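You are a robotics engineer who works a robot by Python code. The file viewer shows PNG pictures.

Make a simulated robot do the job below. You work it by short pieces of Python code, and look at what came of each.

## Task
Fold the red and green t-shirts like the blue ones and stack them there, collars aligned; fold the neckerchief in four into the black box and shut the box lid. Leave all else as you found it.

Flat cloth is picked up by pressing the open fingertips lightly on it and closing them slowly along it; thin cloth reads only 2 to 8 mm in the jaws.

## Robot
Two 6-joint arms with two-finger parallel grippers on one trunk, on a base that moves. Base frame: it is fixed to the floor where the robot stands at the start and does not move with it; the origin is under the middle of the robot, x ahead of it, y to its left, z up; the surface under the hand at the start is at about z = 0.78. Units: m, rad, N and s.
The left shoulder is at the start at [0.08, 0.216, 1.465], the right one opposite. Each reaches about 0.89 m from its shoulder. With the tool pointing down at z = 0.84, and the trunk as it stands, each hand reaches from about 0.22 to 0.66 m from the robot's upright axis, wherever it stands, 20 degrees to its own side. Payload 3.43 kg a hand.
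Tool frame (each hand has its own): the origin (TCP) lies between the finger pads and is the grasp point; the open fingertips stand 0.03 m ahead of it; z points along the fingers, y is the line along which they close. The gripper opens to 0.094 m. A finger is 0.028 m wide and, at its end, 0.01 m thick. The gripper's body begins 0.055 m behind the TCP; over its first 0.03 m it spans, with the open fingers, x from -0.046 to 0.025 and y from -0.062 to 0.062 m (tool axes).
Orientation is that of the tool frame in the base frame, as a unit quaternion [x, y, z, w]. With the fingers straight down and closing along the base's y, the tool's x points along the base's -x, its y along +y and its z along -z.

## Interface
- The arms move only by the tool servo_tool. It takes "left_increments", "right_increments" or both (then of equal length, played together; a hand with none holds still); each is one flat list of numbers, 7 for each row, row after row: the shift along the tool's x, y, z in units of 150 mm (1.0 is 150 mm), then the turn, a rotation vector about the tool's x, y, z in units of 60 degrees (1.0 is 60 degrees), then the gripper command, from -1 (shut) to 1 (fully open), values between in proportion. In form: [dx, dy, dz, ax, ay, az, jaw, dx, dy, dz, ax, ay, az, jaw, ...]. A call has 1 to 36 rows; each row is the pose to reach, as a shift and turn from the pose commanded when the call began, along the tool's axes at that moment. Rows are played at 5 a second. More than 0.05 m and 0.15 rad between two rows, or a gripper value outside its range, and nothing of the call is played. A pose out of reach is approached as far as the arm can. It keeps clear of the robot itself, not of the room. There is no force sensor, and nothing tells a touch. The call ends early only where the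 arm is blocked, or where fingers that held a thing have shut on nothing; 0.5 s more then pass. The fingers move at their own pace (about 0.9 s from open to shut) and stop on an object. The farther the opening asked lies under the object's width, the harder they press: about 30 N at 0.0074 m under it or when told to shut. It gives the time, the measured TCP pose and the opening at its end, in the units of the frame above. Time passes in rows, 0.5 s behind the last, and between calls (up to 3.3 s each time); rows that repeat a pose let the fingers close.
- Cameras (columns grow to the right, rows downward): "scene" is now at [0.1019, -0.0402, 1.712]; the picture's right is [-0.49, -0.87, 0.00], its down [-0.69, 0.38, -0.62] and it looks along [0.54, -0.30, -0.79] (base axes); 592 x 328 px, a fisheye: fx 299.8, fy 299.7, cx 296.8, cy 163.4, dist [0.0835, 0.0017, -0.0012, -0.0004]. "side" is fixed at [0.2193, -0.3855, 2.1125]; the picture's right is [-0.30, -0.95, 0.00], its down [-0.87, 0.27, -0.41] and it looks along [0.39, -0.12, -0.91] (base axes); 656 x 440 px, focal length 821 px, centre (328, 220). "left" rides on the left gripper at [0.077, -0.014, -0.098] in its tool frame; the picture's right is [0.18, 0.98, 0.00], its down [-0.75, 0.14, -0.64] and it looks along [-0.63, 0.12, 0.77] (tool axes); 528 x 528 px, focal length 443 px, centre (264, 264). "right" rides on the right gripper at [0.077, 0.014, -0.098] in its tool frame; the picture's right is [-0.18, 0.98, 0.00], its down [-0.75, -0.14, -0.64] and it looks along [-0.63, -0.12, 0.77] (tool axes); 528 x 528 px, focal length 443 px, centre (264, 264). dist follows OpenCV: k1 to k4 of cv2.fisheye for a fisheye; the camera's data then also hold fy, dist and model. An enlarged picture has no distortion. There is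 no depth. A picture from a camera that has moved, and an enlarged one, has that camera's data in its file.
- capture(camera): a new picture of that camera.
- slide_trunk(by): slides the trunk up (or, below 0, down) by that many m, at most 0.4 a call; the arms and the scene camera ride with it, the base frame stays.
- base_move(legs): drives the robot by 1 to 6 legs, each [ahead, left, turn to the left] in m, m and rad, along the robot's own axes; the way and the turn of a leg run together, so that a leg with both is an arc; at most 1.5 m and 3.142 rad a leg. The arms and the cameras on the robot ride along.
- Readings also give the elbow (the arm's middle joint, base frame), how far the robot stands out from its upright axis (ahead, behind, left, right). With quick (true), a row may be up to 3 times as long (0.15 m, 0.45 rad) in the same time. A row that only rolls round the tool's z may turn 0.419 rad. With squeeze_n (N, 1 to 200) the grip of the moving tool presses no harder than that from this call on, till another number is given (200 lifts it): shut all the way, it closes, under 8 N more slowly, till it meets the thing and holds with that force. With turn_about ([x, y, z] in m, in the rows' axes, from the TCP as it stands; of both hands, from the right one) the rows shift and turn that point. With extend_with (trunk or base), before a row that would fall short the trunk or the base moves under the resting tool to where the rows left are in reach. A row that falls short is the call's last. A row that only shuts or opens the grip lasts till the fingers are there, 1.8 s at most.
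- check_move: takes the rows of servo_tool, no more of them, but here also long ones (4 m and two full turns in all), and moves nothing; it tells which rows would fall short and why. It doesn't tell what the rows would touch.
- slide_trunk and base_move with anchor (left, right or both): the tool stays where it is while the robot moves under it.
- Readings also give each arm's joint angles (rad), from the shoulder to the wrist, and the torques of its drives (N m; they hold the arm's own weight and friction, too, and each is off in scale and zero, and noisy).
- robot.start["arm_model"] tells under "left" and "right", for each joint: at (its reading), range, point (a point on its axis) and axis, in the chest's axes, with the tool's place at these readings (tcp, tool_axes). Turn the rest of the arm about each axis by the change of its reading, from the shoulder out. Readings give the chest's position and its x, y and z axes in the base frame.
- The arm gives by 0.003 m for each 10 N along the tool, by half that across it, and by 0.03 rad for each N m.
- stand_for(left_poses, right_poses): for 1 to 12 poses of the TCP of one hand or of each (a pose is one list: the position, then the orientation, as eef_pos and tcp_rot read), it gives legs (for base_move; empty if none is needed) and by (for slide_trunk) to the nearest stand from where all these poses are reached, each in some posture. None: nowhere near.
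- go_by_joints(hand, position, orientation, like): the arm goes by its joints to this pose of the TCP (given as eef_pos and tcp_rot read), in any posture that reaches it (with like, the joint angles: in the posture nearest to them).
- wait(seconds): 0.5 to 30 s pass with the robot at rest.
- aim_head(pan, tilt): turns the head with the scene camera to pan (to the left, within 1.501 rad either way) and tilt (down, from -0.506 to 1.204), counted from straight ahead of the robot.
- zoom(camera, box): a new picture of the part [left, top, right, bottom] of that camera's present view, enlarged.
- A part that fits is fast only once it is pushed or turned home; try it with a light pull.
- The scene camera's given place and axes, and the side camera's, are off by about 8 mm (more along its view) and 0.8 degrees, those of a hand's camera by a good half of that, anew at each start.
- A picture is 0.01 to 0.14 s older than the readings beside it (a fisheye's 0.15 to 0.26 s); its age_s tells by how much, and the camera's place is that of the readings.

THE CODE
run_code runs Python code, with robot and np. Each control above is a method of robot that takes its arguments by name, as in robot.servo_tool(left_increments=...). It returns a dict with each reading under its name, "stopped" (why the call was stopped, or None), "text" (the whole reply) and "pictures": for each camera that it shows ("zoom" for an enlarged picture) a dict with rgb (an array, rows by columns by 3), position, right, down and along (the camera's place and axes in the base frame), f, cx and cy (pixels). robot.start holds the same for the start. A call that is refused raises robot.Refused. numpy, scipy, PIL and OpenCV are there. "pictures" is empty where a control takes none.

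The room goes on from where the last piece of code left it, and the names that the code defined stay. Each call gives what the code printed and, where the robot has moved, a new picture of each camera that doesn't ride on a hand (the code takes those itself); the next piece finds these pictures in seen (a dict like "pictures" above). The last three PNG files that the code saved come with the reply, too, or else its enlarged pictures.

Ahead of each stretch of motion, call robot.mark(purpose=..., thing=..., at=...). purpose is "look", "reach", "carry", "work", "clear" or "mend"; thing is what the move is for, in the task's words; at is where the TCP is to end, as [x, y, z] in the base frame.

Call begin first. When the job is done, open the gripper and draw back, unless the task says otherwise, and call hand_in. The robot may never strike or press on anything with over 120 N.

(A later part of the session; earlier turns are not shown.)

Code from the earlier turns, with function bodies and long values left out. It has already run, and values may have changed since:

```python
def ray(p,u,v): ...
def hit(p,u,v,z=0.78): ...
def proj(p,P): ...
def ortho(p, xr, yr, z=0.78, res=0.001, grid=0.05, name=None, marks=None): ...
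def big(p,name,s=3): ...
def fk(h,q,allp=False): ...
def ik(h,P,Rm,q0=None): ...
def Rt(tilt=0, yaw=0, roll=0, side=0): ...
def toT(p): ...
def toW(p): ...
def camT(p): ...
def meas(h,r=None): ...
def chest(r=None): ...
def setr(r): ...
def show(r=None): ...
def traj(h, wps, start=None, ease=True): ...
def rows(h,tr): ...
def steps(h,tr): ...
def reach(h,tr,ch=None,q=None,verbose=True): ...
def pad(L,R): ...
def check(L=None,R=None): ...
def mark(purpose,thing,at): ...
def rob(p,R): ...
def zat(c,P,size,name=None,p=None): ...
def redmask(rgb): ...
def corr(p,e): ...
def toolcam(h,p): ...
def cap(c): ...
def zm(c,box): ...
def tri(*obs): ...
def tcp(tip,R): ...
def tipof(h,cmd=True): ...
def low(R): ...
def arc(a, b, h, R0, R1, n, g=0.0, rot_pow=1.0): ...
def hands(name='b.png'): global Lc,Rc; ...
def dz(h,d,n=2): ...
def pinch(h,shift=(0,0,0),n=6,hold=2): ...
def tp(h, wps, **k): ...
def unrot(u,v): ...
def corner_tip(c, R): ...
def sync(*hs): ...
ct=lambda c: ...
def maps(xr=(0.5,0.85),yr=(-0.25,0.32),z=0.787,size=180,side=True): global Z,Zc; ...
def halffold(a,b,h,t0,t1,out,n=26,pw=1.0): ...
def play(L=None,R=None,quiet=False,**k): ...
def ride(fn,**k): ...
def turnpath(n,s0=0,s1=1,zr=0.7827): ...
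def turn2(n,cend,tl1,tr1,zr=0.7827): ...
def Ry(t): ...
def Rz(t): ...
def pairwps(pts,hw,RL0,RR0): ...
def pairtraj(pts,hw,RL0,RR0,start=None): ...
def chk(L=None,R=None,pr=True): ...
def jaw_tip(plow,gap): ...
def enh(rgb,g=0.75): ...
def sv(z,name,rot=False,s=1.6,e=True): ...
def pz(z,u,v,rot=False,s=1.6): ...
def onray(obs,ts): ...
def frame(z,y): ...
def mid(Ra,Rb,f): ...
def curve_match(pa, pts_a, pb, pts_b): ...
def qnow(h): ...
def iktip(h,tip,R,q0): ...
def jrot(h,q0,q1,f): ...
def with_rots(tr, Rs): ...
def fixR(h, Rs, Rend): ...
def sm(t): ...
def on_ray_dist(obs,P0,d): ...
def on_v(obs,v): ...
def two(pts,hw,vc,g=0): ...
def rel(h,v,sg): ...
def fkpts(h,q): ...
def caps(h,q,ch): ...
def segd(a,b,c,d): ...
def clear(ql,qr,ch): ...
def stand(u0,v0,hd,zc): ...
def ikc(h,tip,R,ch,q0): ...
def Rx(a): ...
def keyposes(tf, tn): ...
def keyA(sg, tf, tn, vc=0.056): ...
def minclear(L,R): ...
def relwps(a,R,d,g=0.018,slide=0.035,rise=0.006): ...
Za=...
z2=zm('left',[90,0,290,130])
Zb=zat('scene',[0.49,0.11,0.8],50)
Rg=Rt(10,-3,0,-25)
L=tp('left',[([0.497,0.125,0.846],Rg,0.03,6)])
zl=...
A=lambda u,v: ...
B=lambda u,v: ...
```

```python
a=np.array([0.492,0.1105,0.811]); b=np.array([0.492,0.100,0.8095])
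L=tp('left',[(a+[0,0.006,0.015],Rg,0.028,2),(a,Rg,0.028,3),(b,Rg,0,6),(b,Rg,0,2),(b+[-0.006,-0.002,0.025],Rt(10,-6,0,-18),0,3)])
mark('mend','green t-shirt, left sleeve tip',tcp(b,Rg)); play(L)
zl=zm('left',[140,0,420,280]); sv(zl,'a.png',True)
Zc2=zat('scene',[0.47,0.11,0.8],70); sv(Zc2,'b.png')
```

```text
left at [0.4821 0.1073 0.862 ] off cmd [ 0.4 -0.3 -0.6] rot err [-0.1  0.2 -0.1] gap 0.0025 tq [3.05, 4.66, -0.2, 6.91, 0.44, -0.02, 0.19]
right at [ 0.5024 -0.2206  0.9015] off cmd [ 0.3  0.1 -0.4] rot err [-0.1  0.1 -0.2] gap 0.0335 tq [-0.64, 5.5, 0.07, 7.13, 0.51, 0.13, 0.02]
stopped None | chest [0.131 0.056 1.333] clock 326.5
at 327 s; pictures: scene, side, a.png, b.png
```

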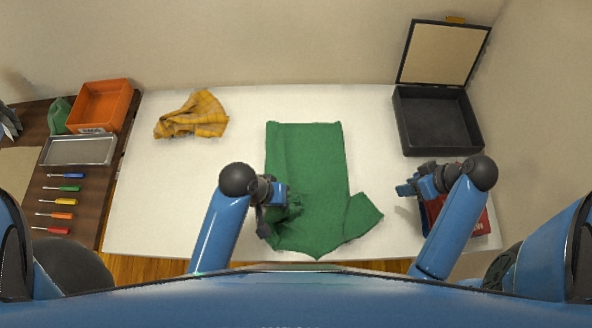

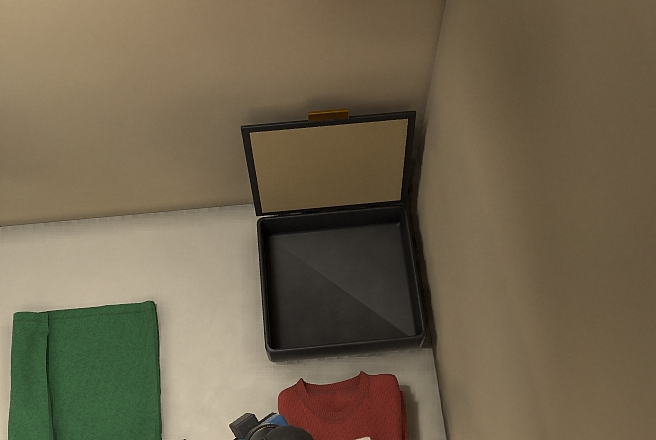

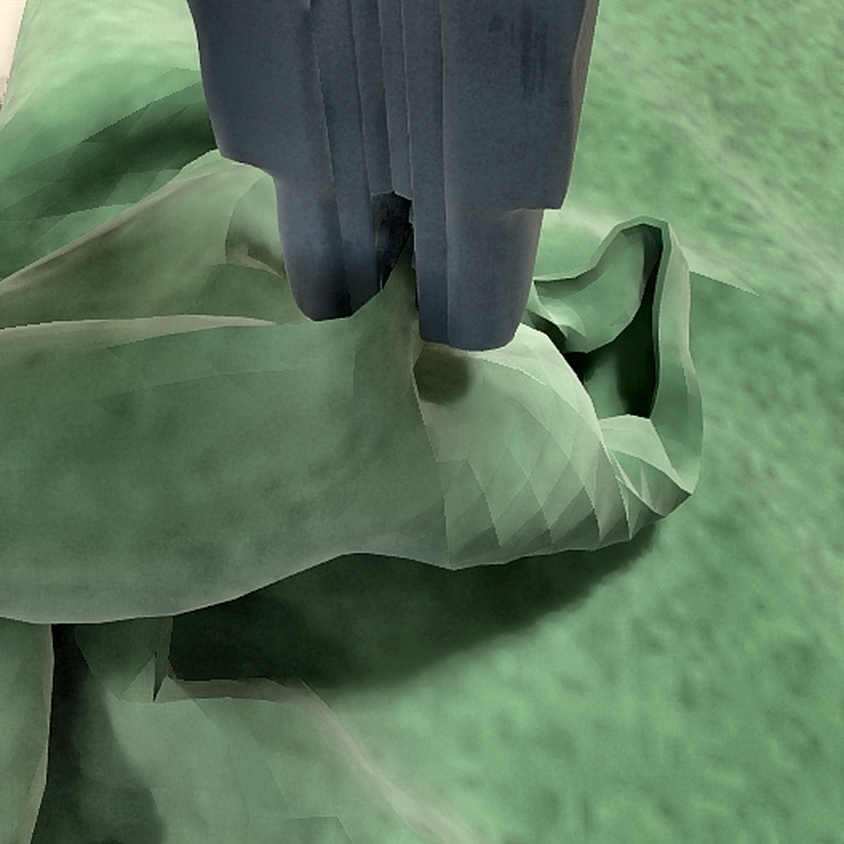

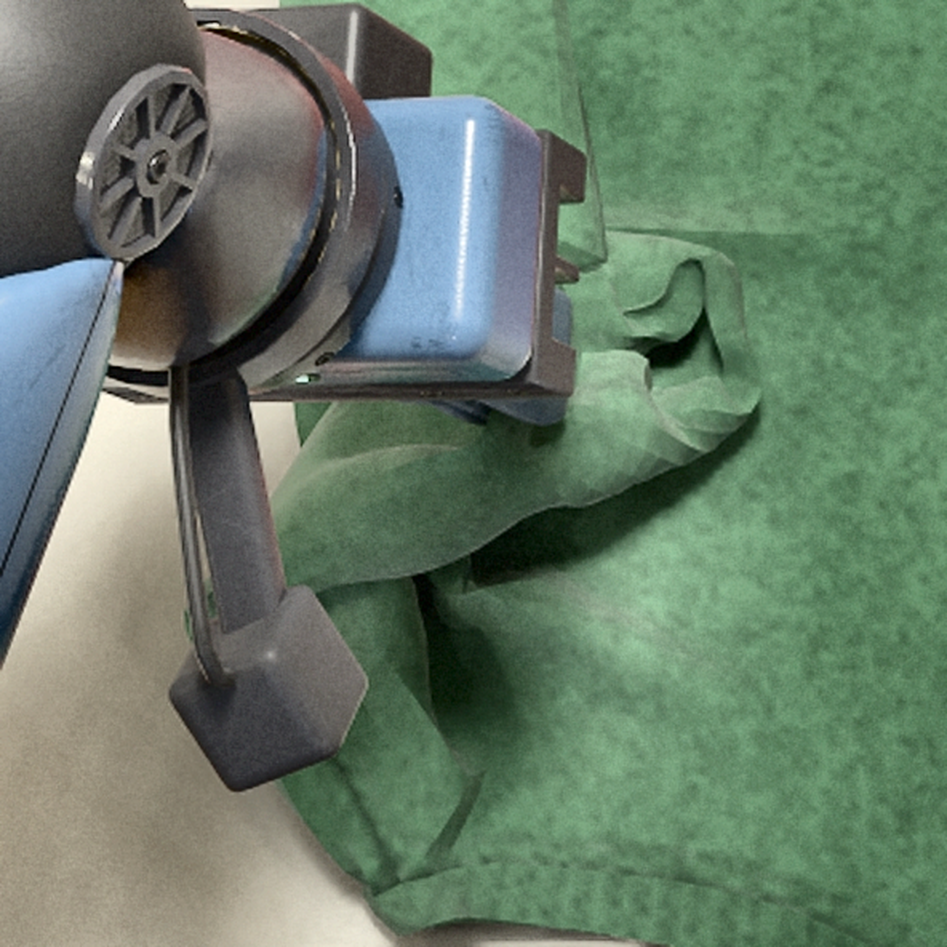

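```python
L=tp('left',[([0.465,0.135,0.88],Rt(22,-10,0,-14),0,4),([0.44,0.19,0.915],Rt(34,-10,0,-14),0,5)])
if chk(L):
    mark('mend','green t-shirt, left sleeve',L[-1][0]); play(L); hands()
    Zc2=zat('scene',[0.47,0.13,0.82],100); sv(Zc2,'a.png')
```

```text
left hand would fall short: row 7, 8, 9 (row 7: joint 3 at its end (1 is at the shoulder); short by 0.006 m and 0.017 rad; the last pose is in reach with the trunk moved by 0.05 m; with extend_with the robot looks for a place from which the rows are in reach)
at 327 s; pictures: scene, side
```

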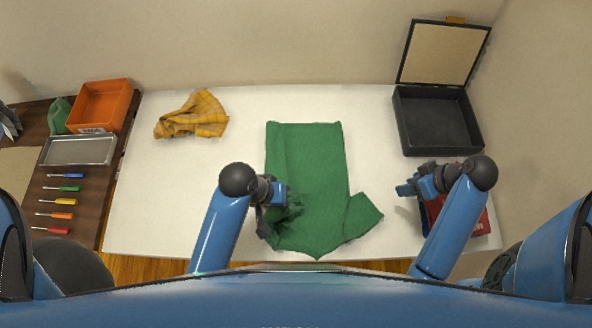

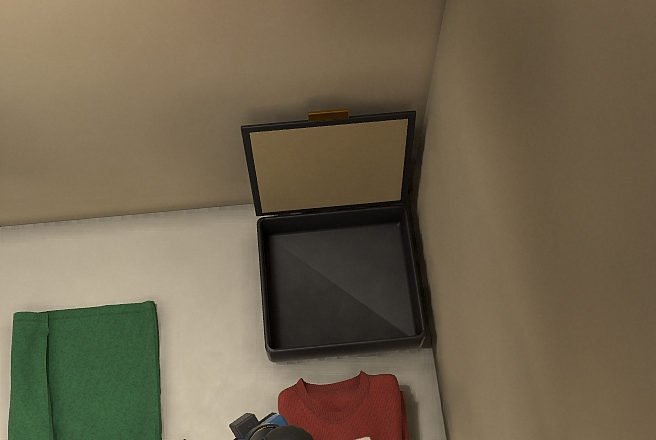

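```python
ch=chest()
for p in ([0.445,0.19,0.91],[0.445,0.13,0.91]):
  for t in (8,14,20,26):
    print(p,t,[ (s,float(round(ikc('left',np.array(p),Rt(t,-15,0,s),ch,qnow('left'))[1],3))) for s in (-25,-14,0,10)])
for t in (0,10,20): print(t,[ (s,float(round(ikc('left',np.array([0.47,0.015,0.808]),Rt(t,-57,0,s),ch,qnow('left'))[1],3))) for s in (10,20,30)])
```

```text
[0.445, 0.19, 0.91] 8 [(-25, 0.018), (-14, 0.015), (0, 0.015), (10, 0.019)]
[0.445, 0.19, 0.91] 14 [(-25, 0.001), (-14, 0.0), (0, 0.0), (10, 0.001)]
[0.445, 0.19, 0.91] 20 [(-25, 0.0), (-14, 0.003), (0, 0.01), (10, 0.002)]
[0.445, 0.19, 0.91] 26 [(-25, 0.0), (-14, 0.009), (0, 0.016), (10, 0.008)]
[0.445, 0.13, 0.91] 8 [(-25, 0.003), (-14, 0.008), (0, 0.019), (10, 0.028)]
[0.445, 0.13, 0.91] 14 [(-25, 0.0), (-14, 0.0), (0, 0.001), (10, 0.011)]
[0.445, 0.13, 0.91] 20 [(-25, 0.0), (-14, 0.0), (0, 0.0), (10, 0.0)]
[0.445, 0.13, 0.91] 26 [(-25, 0.0), (-14, 0.002), (0, 0.0), (10, 0.0)]
0 [(10, 0.0), (20, 0.0), (30, 0.0)]
10 [(10, 0.0), (20, 0.0), (30, 0.0)]
20 [(10, 0.0), (20, 0.0), (30, 0.0)]
at 327 s; pictures: none, as the robot has not moved
```

```python
L=tp('left',[([0.468,0.135,0.878],Rt(16,-10,0,-20),0,4),([0.447,0.195,0.905],Rt(18,-15,0,-24),0,5)])
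if chk(L):
    mark('mend','green t-shirt, left sleeve',L[-1][0]); play(L); hands()
    Zc2=zat('scene',[0.47,0.13,0.82],100); sv(Zc2,'a.png')
```

```text
every row is in reach
left at [0.4408 0.2081 0.9307] off cmd [-0.3 -0.6 -0.4] rot err [0.2 0.2 0.1] gap 0.0025 tq [2.66, 1.58, 0.14, 7.14, 0.58, -0.08, 0.26]
right at [ 0.5024 -0.2205  0.9016] off cmd [ 0.3  0.2 -0.3] rot err [-0.1  0.1 -0.2] gap 0.0335 tq [-0.61, 5.25, -0.1, 7.19, 0.5, 0.15, 0.02]
stopped None | chest [0.131 0.056 1.333] clock 328.7
at 329 s; pictures: scene, side, b.png, a.png
```

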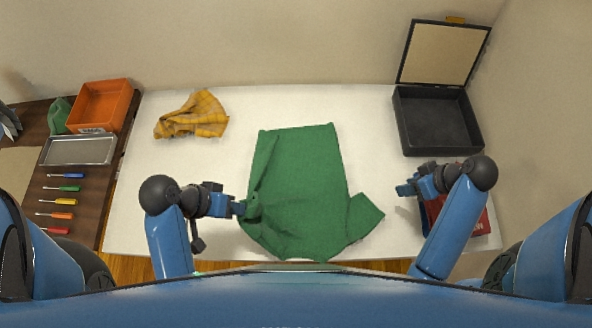

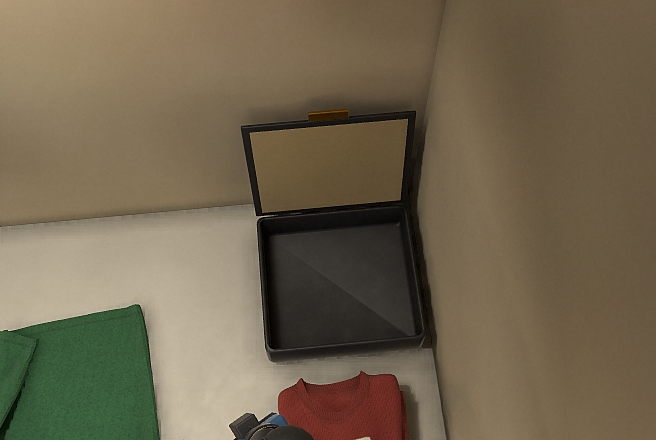

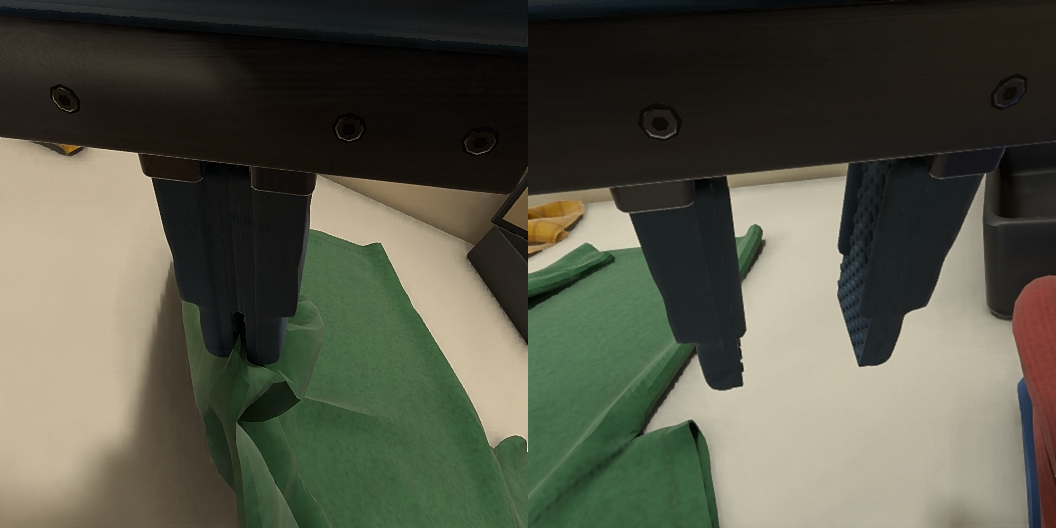

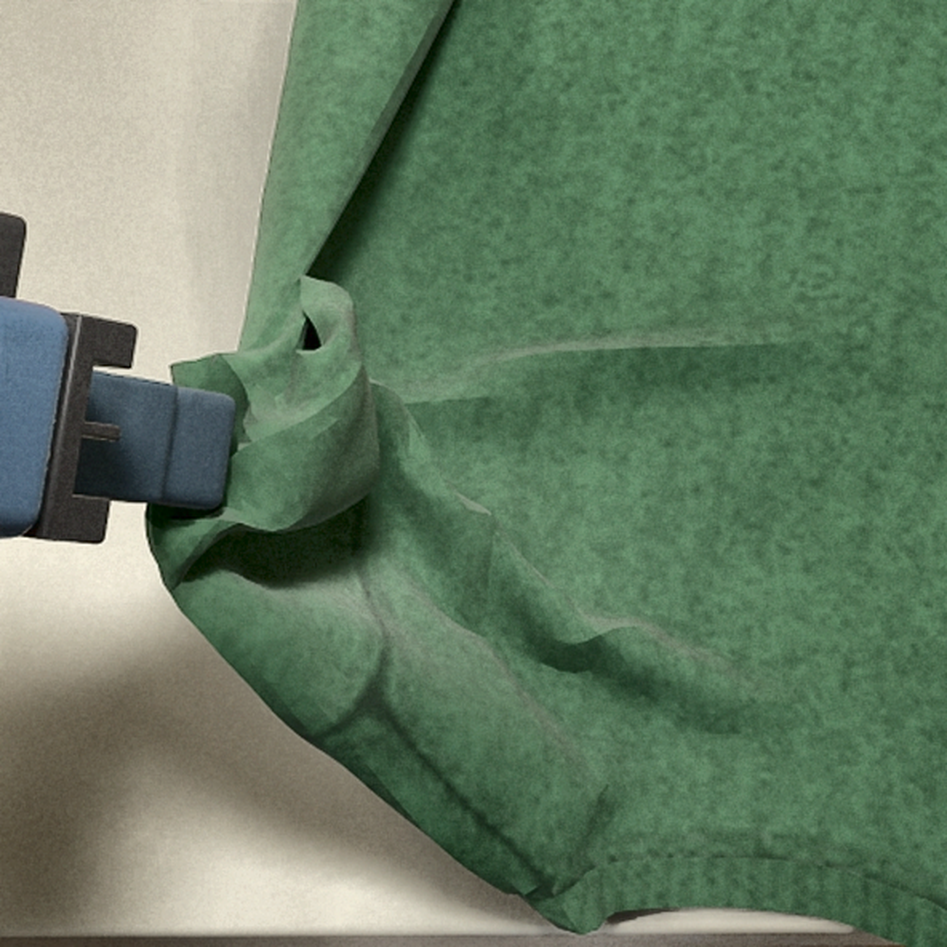

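```python
maps((0.30,0.85),(-0.27,0.37),0.785,230,False)
zl=zm('left',[160,0,420,260]); sv(zl,'b.png',True)
```

```text
at 329 s; pictures: a.png, b.png
```

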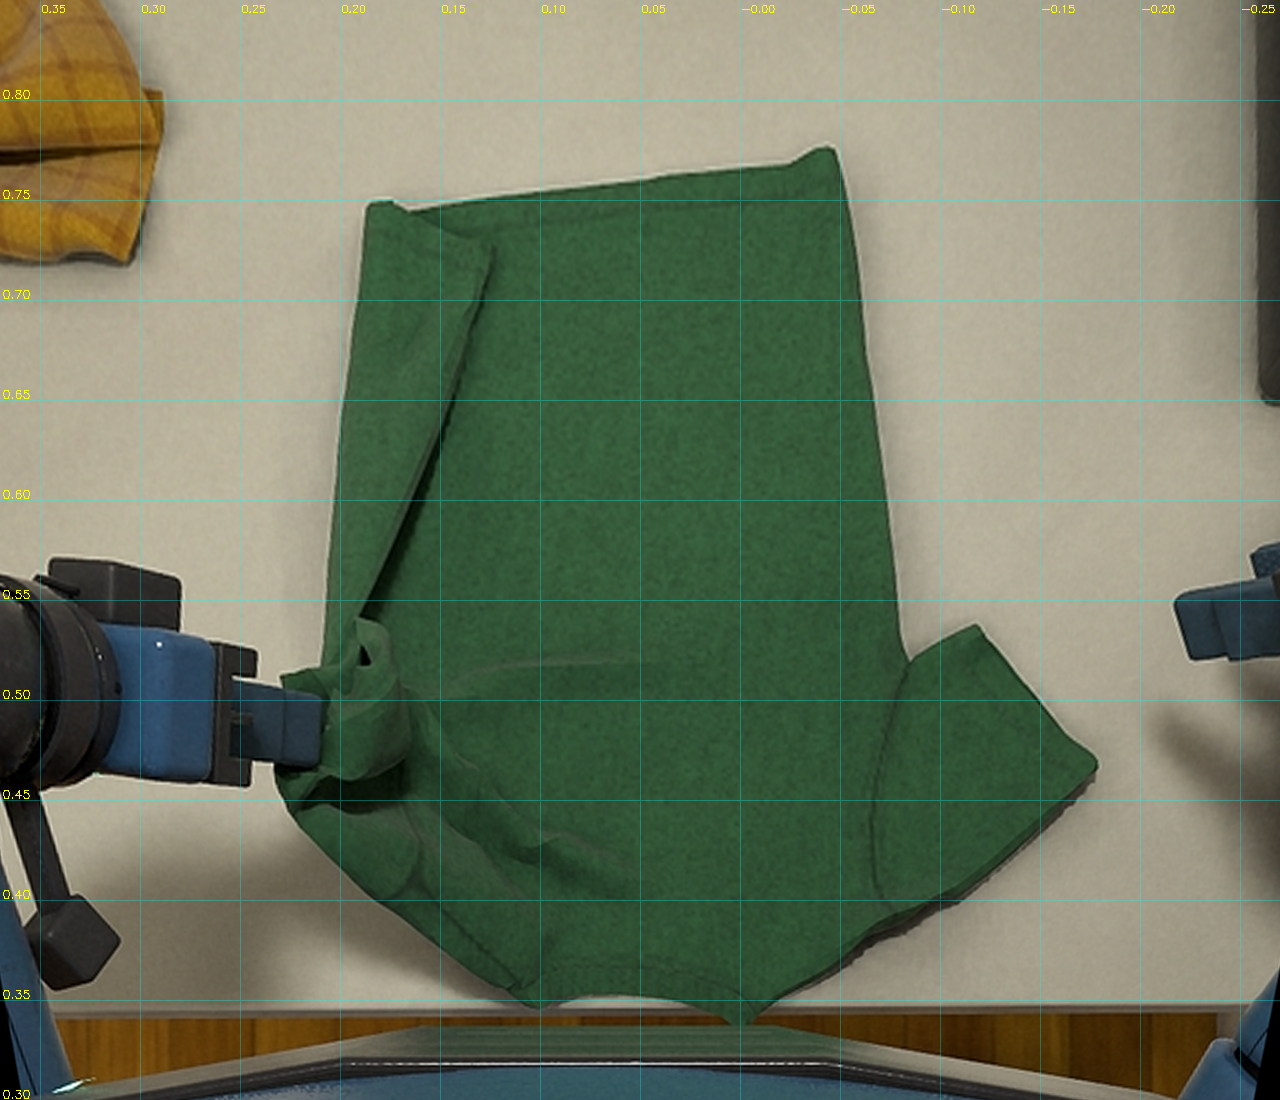

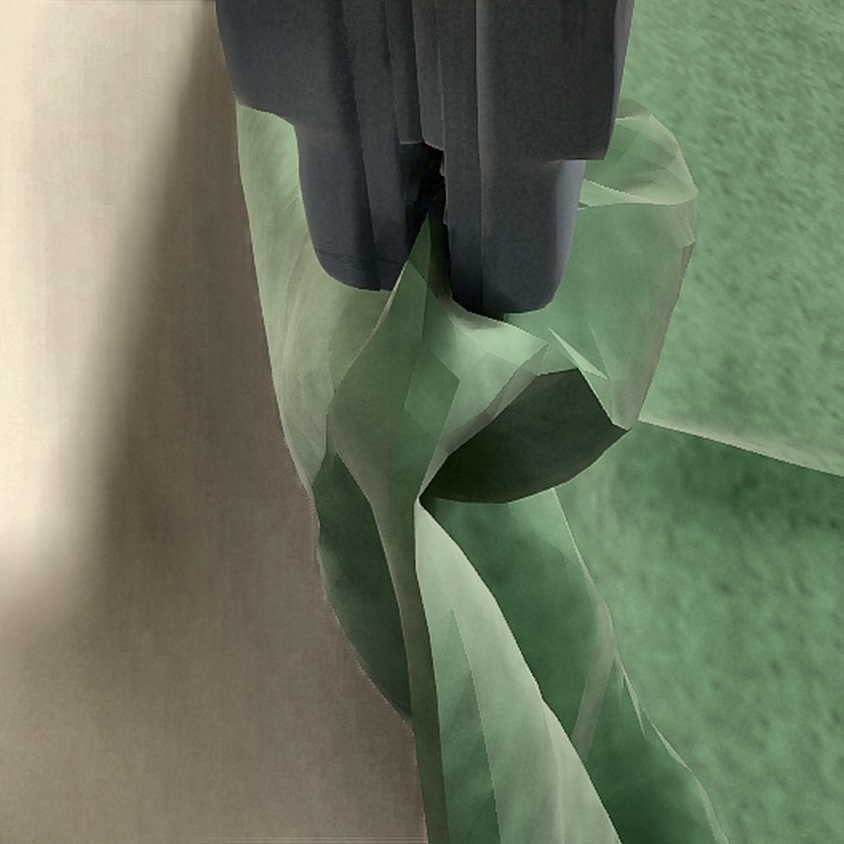

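```python
Rs=Rt(8,-50,0,24); aS=np.array([0.469,0.014,0.809])
L=tp('left',[([0.45,0.145,0.908],Rt(18,-24,0,-12),0,4),([0.459,0.08,0.888],Rt(16,-36,0,2),0,4),([0.466,0.033,0.845],Rt(12,-46,0,15),0,4),(aS,Rs,0,4)])
if minclear(L,None)>0.015 and chk(L):
    mark('work','green t-shirt, left sleeve',L[-1][0]); play(L); hands()
    maps((0.30,0.85),(-0.27,0.37),0.785,230,False)
```

```text
clear [0.3  0.31 0.29 0.27 0.25 0.24 0.22 0.21 0.19 0.18 0.16 0.15 0.14 0.12
 0.1  0.1 ] ik 0.0
left hand would fall short: row 16 (row 16: the arm would meet the robot's body; short by 0.005 m and 0.017 rad; no clear posture reaches the last pose from here; it does with the base -0.1 m ahead and 0.0 to the left; it does with the tool turned by [-0.105, 0.227, -0.035] rad about the base axes; with extend_with the robot looks for a place from which the rows are in reach)
at 329 s; pictures: scene, side
```

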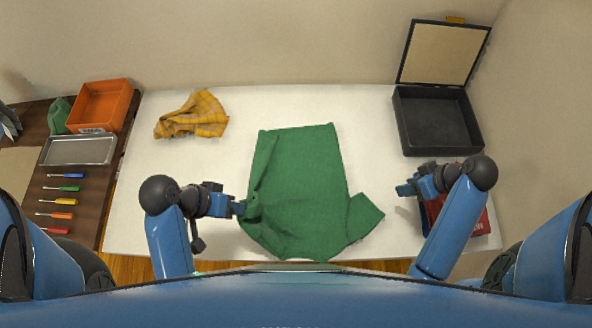

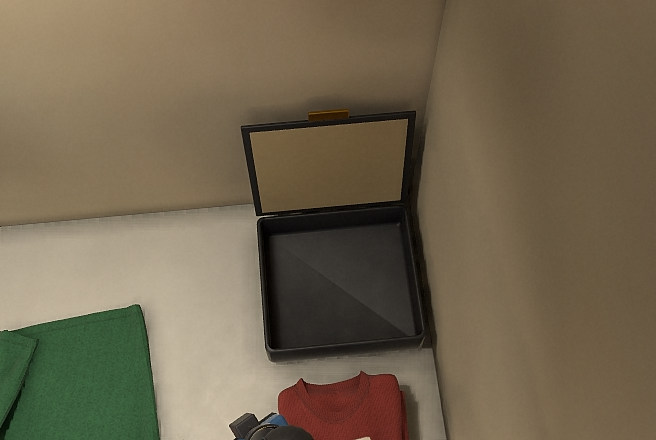

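```python
Rs=Rt(8,-50,0,9)
L=tp('left',[([0.45,0.145,0.908],Rt(18,-24,0,-12),0,4),([0.459,0.08,0.888],Rt(18,-36,0,-2),0,4),([0.466,0.033,0.845],Rt(13,-46,0,5),0,4),(aS,Rs,0,4)])
if chk(L):
    mark('work','green t-shirt, left sleeve',L[-1][0]); play(L); hands()
    maps((0.30,0.85),(-0.27,0.37),0.785,230,False)
```

```text
every row is in reach
left at [0.4626 0.0137 0.8379] off cmd [-0.2 -0.5 -0.4] rot err [-0.1 -0.1 -0.1] gap 0.0025 tq [2.36, 7.84, -0.14, 8.1, -0.04, -0.01, 0.28]
right at [ 0.5024 -0.2206  0.9015] off cmd [ 0.3  0.1 -0.4] rot err [-0.1  0.1 -0.2] gap 0.0335 tq [-0.44, 5.44, -0.07, 7.06, 0.54, 0.14, 0.03]
stopped None | chest [0.131 0.056 1.333] clock 332.8
at 333 s; pictures: scene, side, b.png, a.png
```

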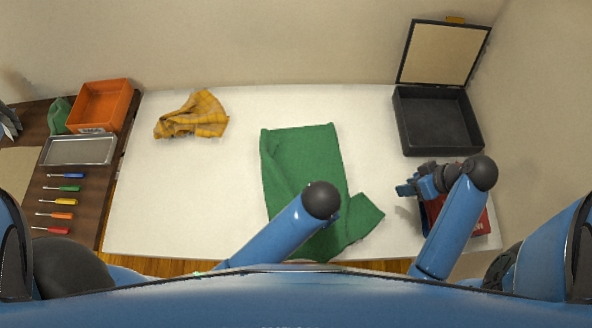

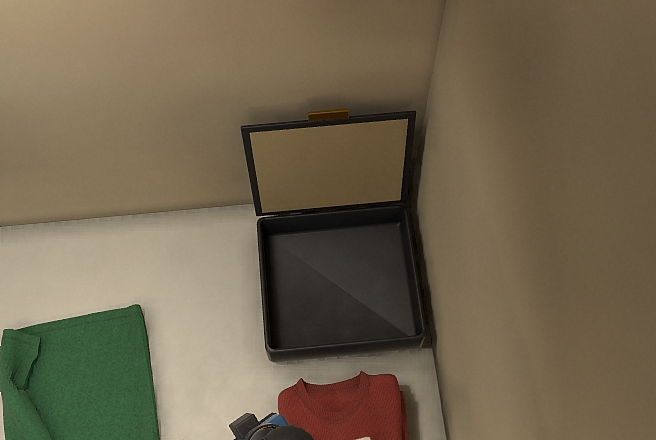

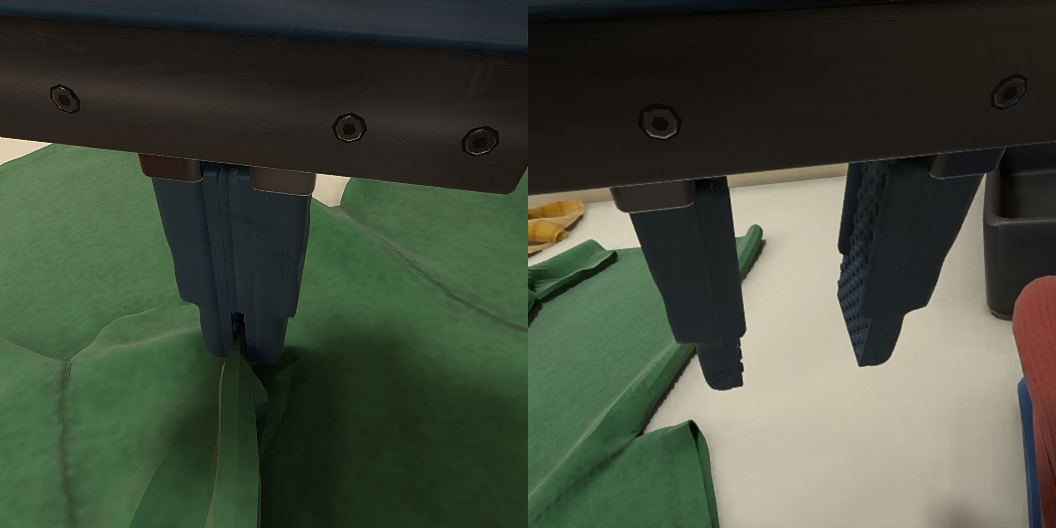

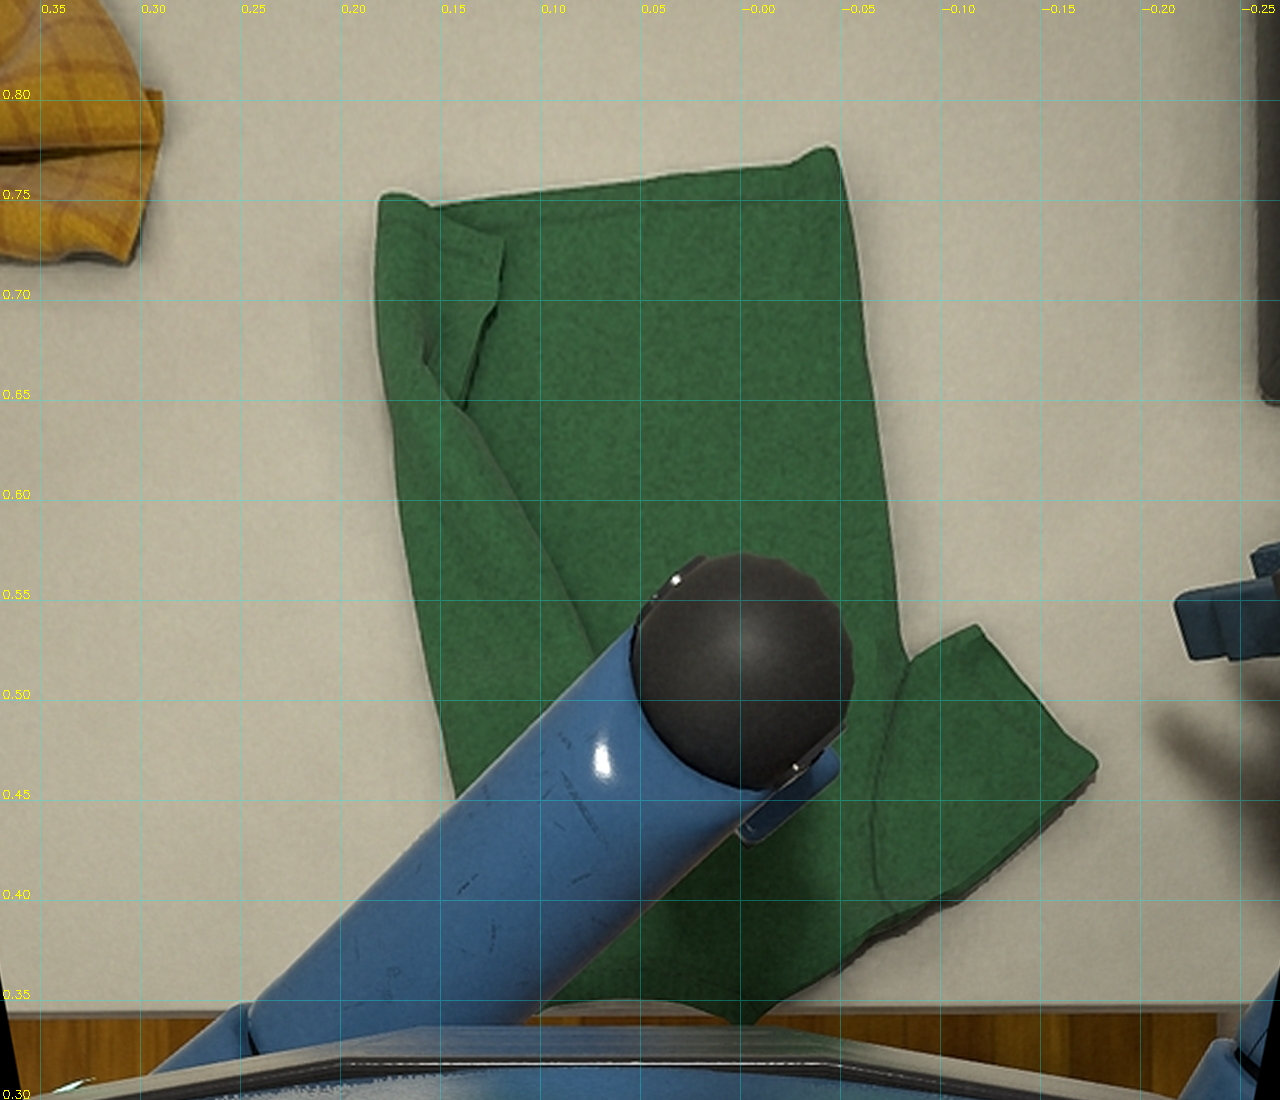

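```python
d=np.array([-0.766,-0.643,0])
L=tp('left',[(aS+d*0.004+[0,0,0.001],Rs,0.022,3),(aS+d*0.012+[0,0,0.02],Rt(8,-50,0,5),0.026,3),([0.50,0.06,0.875],Rt(14,-30,0,0),0.03,4),([0.66,0.22,0.87],Rt(20,-20,0,-8),0.034,7)])
if chk(L):
    mark('clear','green t-shirt, left sleeve',L[-1][0]); play(L); hands()
    maps((0.30,0.85),(-0.27,0.37),0.785,230,False)
    Za=zat('scene',[0.47,0.07,0.8],90); sv(Za,'c.png')
```

```text
every row is in reach
left at [0.6517 0.2273 0.8967] off cmd [-0.   0.1 -1.2] rot err [-0.3  0.2 -0.1] gap 0.033 tq [2.05, 10.81, -0.02, 6.96, 0.29, 0.15, 0.32]
right at [ 0.5023 -0.2205  0.9016] off cmd [ 0.2  0.2 -0.3] rot err [-0.1  0.1 -0.2] gap 0.0335 tq [-0.69, 5.55, -0.17, 7.15, 0.52, 0.16, 0.03]
stopped None | chest [0.131 0.056 1.333] clock 337.6
at 338 s; pictures: scene, side, b.png, a.png, c.png
```

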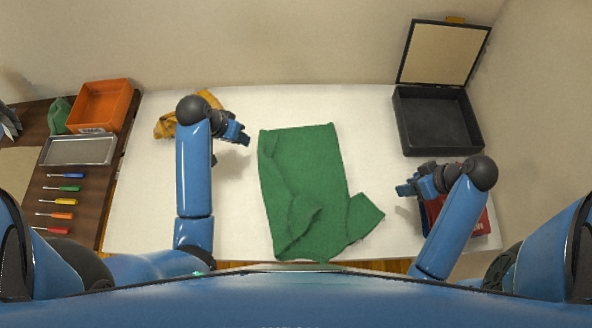

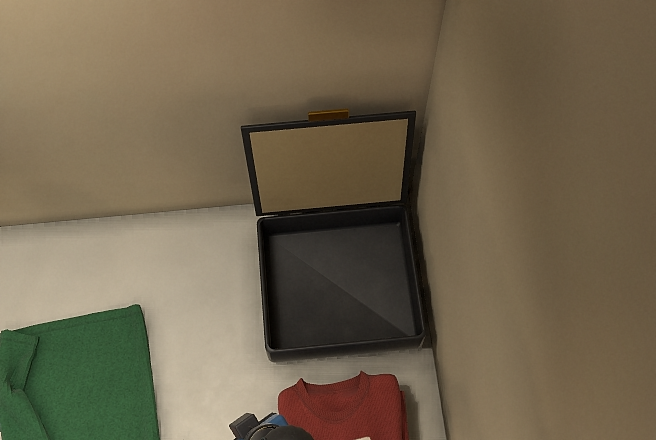

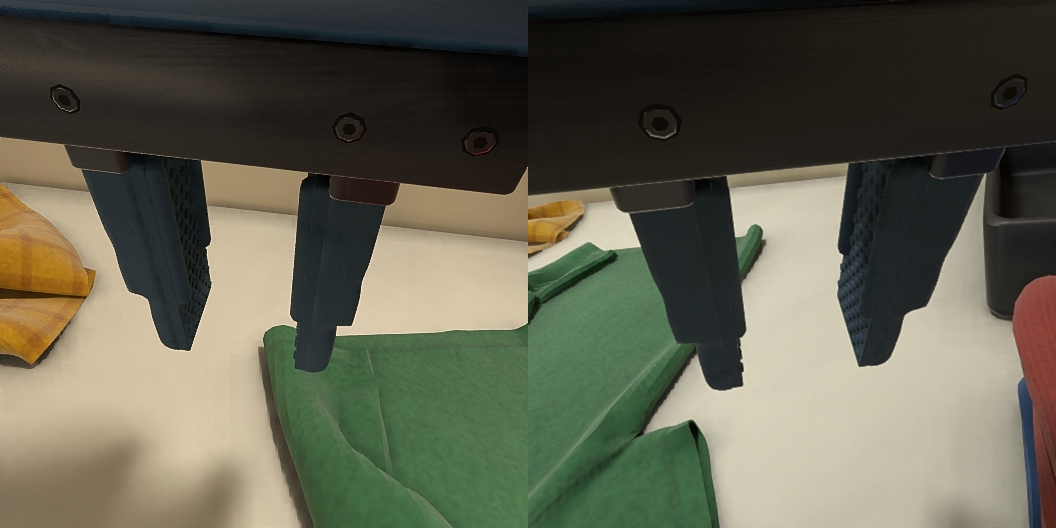

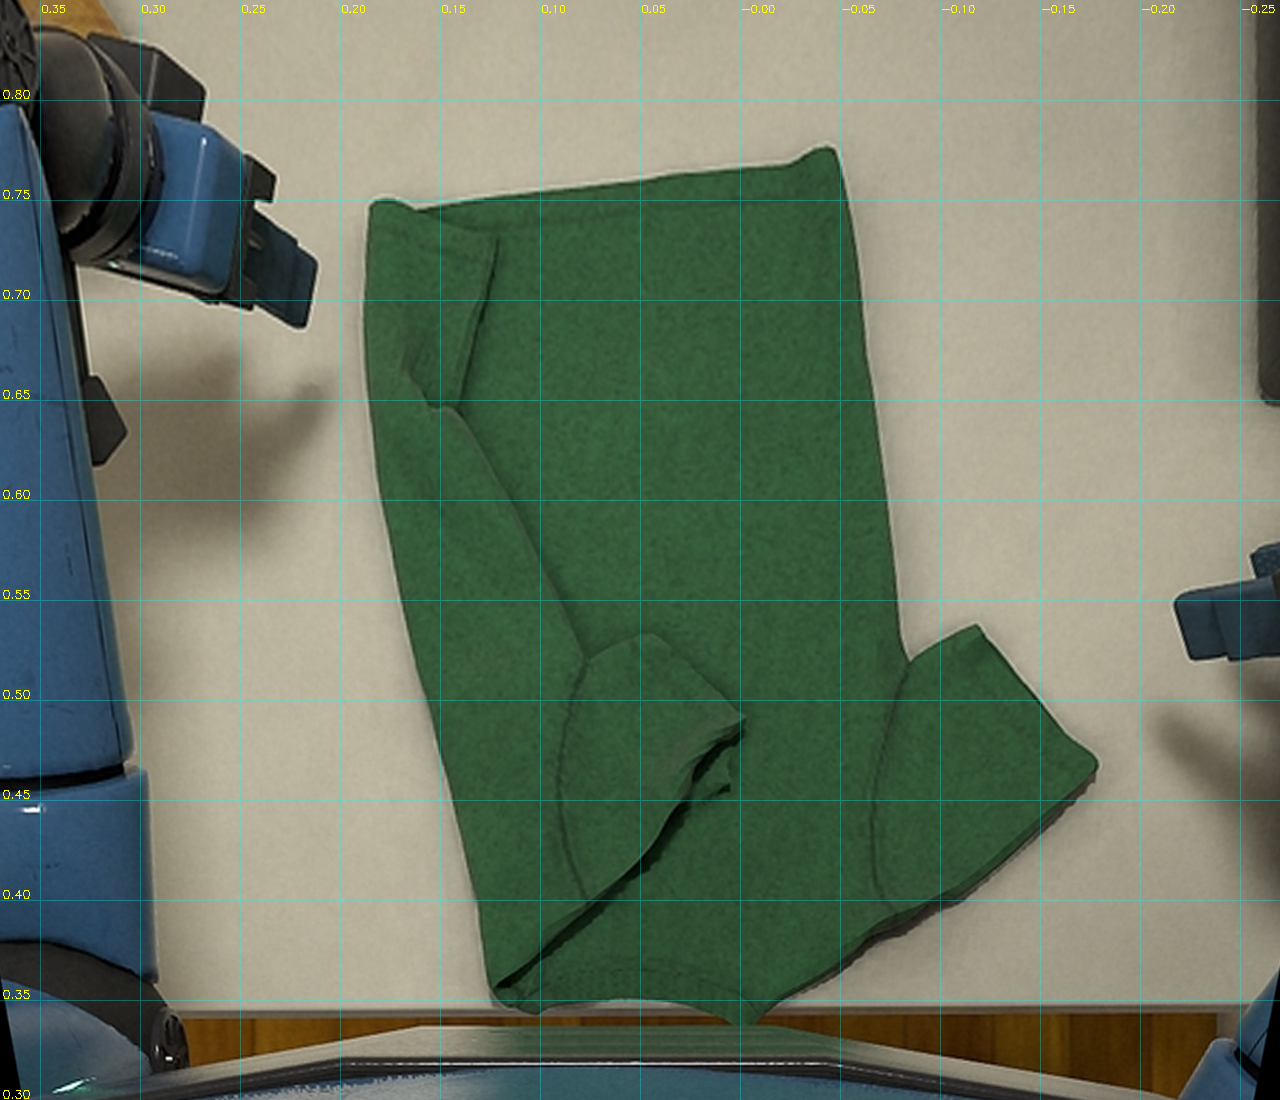

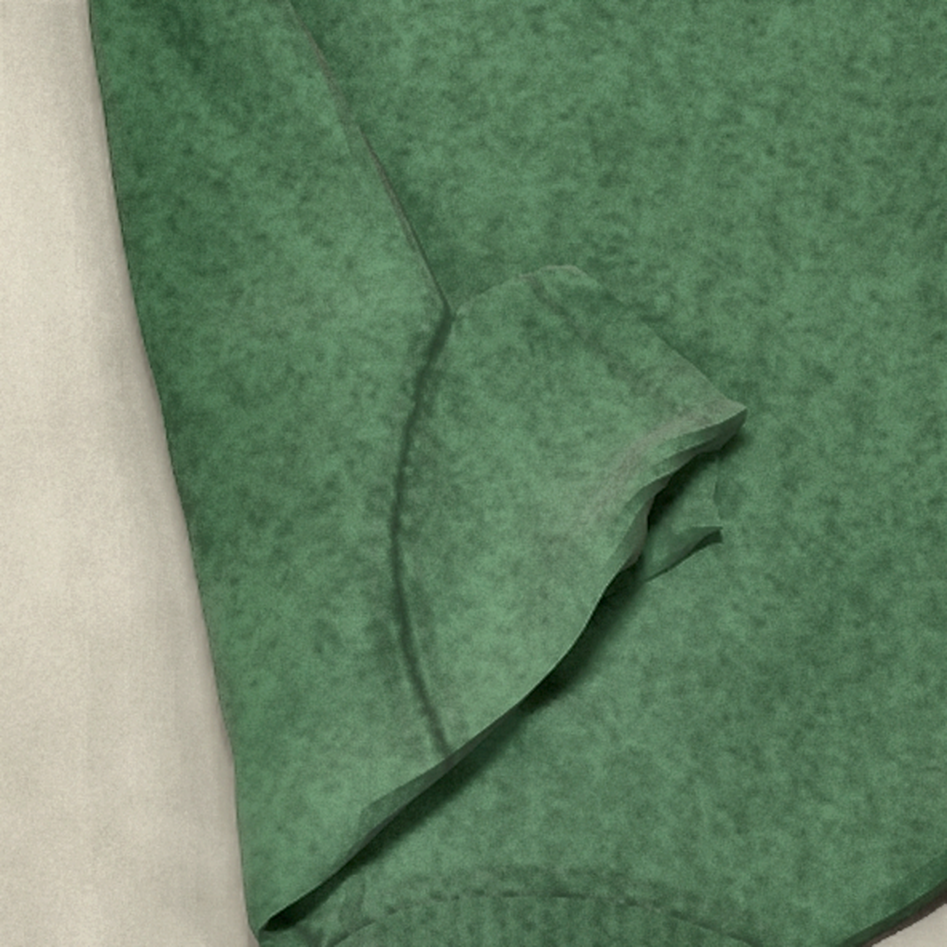

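```python
RRg=Rt(12,41); nin=np.array([-0.657,0.754,0]); cuf=np.array([0.754,0.657,0])
edge=np.array([0.468,-0.178,0])+cuf*0.009          # lowest corner sits here along the cuff
cR=edge+nin*0.009+[0,0,0.7812]; tR=corner_tip(cR,RRg); print(tR)
RLg=Rt(4,-83); tL=np.array([0.425,0.108,0.784])
R=tp('right',[(tR+[0.003,-0.006,0.045],RRg,0.034,6),(tR+[0,0,0.022],RRg,0.034,6)])
L=tp('left',[([0.50,0.15,0.865],Rt(12,-60,0,0),0.05,6),(tL+[0,0,0.035],RLg,0.055,6)])
if minclear(L,R)>0.02 and chk(L,R):
    mark('reach','green t-shirt, right sleeve and left flap',tcp(tR,RRg)); play(L,R); hands()
    print([hit(*pz(Rc,a,b,True,1),0.785) for a,b in [(264,400)]])
```

```text
[ 0.47846983 -0.15695861  0.78390285]
clear [0.31 0.3  0.3  0.27 0.24 0.22 0.21 0.2  0.19 0.18 0.18 0.17] ik 0.0
every row is in reach
left at [0.4249 0.1096 0.8484] off cmd [ 0.1 -0.5 -0.5] rot err [ 0.1  0.2 -0.1] gap 0.056 tq [2.88, 4.12, -0.62, 7.16, 0.28, -0.18, 0.27]
right at [ 0.4738 -0.1614  0.8349] off cmd [ 0.1 -0.3 -0.3] rot err [0.  0.  0.2] gap 0.0335 tq [-0.29, 3.01, -0.03, 7.43, 0.24, 0.24, -0.03]
stopped None | chest [0.131 0.056 1.333] clock 341.1
[array([ 0.4702786 , -0.16071915,  0.785     ])]
at 341 s; pictures: scene, side, b.png
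```

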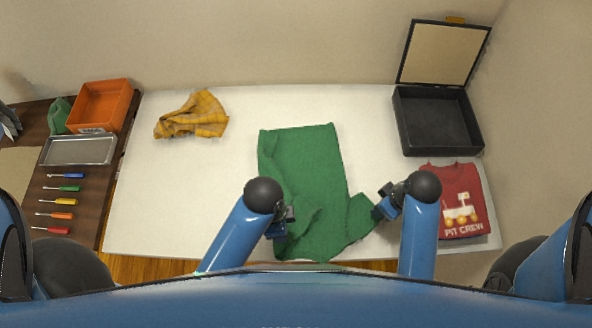

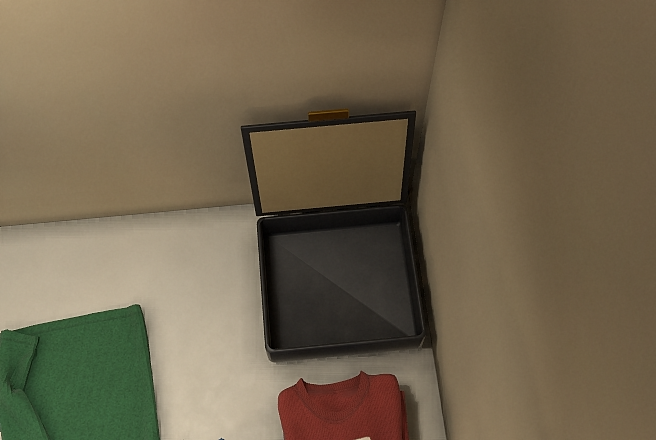

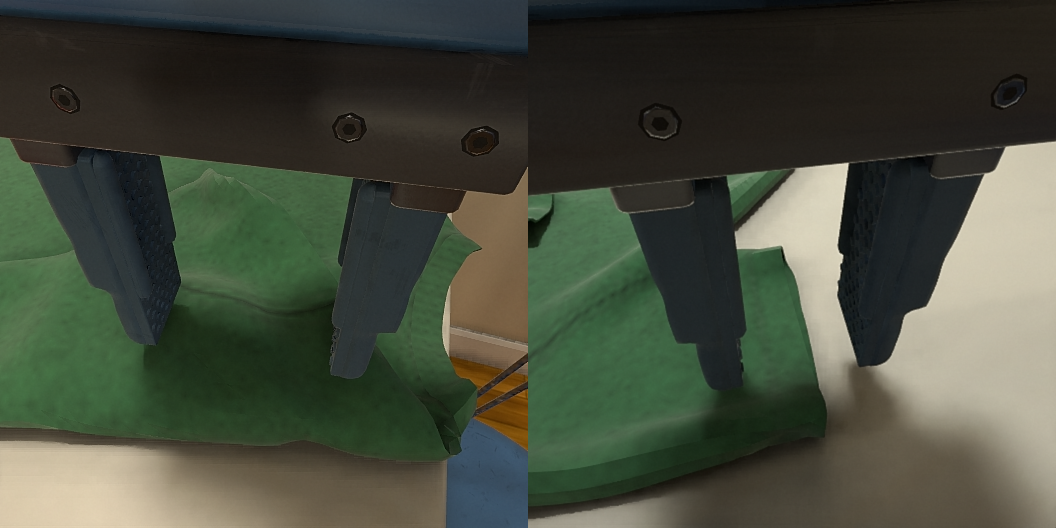

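```python
for a,b in [(298,420),(285,360),(270,300)]:
    P=hit(*pz(Rc,a,b,True,1),0.79); print(P.round(4), round(float((P-cR)@nin),4), round(float((P-cR)@cuf),4))
R=tp('right',[(tR,RRg,0.034,3),(None,None,0.034,1),(tR+nin*0.006+[0,0,0.0005],RRg,0,6),(None,None,0,2)])
tL=np.array([0.425,0.108,0.7848])
L=tp('left',[(tipof('left'),RLg,0.055,8),(tL,RLg,0.055,4),(tL,RLg,0.055,1),(tL+[-0.003,0.032,0],Rt(4,-91),0.055,7),(tL+[-0.003,0.033,0.03],Rt(6,-88),0.05,3)])
if chk(L,R):
    mark('work','green t-shirt, left flap',L[-4][0]); play(L,R); hands()
    maps((0.30,0.85),(-0.27,0.37),0.785,230,False)
```

```text
[ 0.4663 -0.1754  0.79  ] -0.006 -0.0086
[ 0.485  -0.1607  0.79  ] -0.0071 0.0152
[ 0.5091 -0.1406  0.79  ] -0.0078 0.0466
every row is in reach
left at [0.4214 0.1441 0.8443] off cmd [-0.4 -0.1 -0.3] rot err [-0.1  0.  -0.2] gap 0.0495 tq [2.79, 3.12, -0.74, 6.78, 0.24, -0.09, 0.19]
right at [ 0.4702 -0.1569  0.8142] off cmd [ 0.4 -0.4  0.5] rot err [-0.2  0.2  0.2] gap 0.003 tq [-0.58, 2.2, -0.15, 6.69, 0.22, 0.13, 0.0]
stopped None | chest [0.13  0.056 1.333] clock 346.7
at 347 s; pictures: scene, side, b.png, a.png
```

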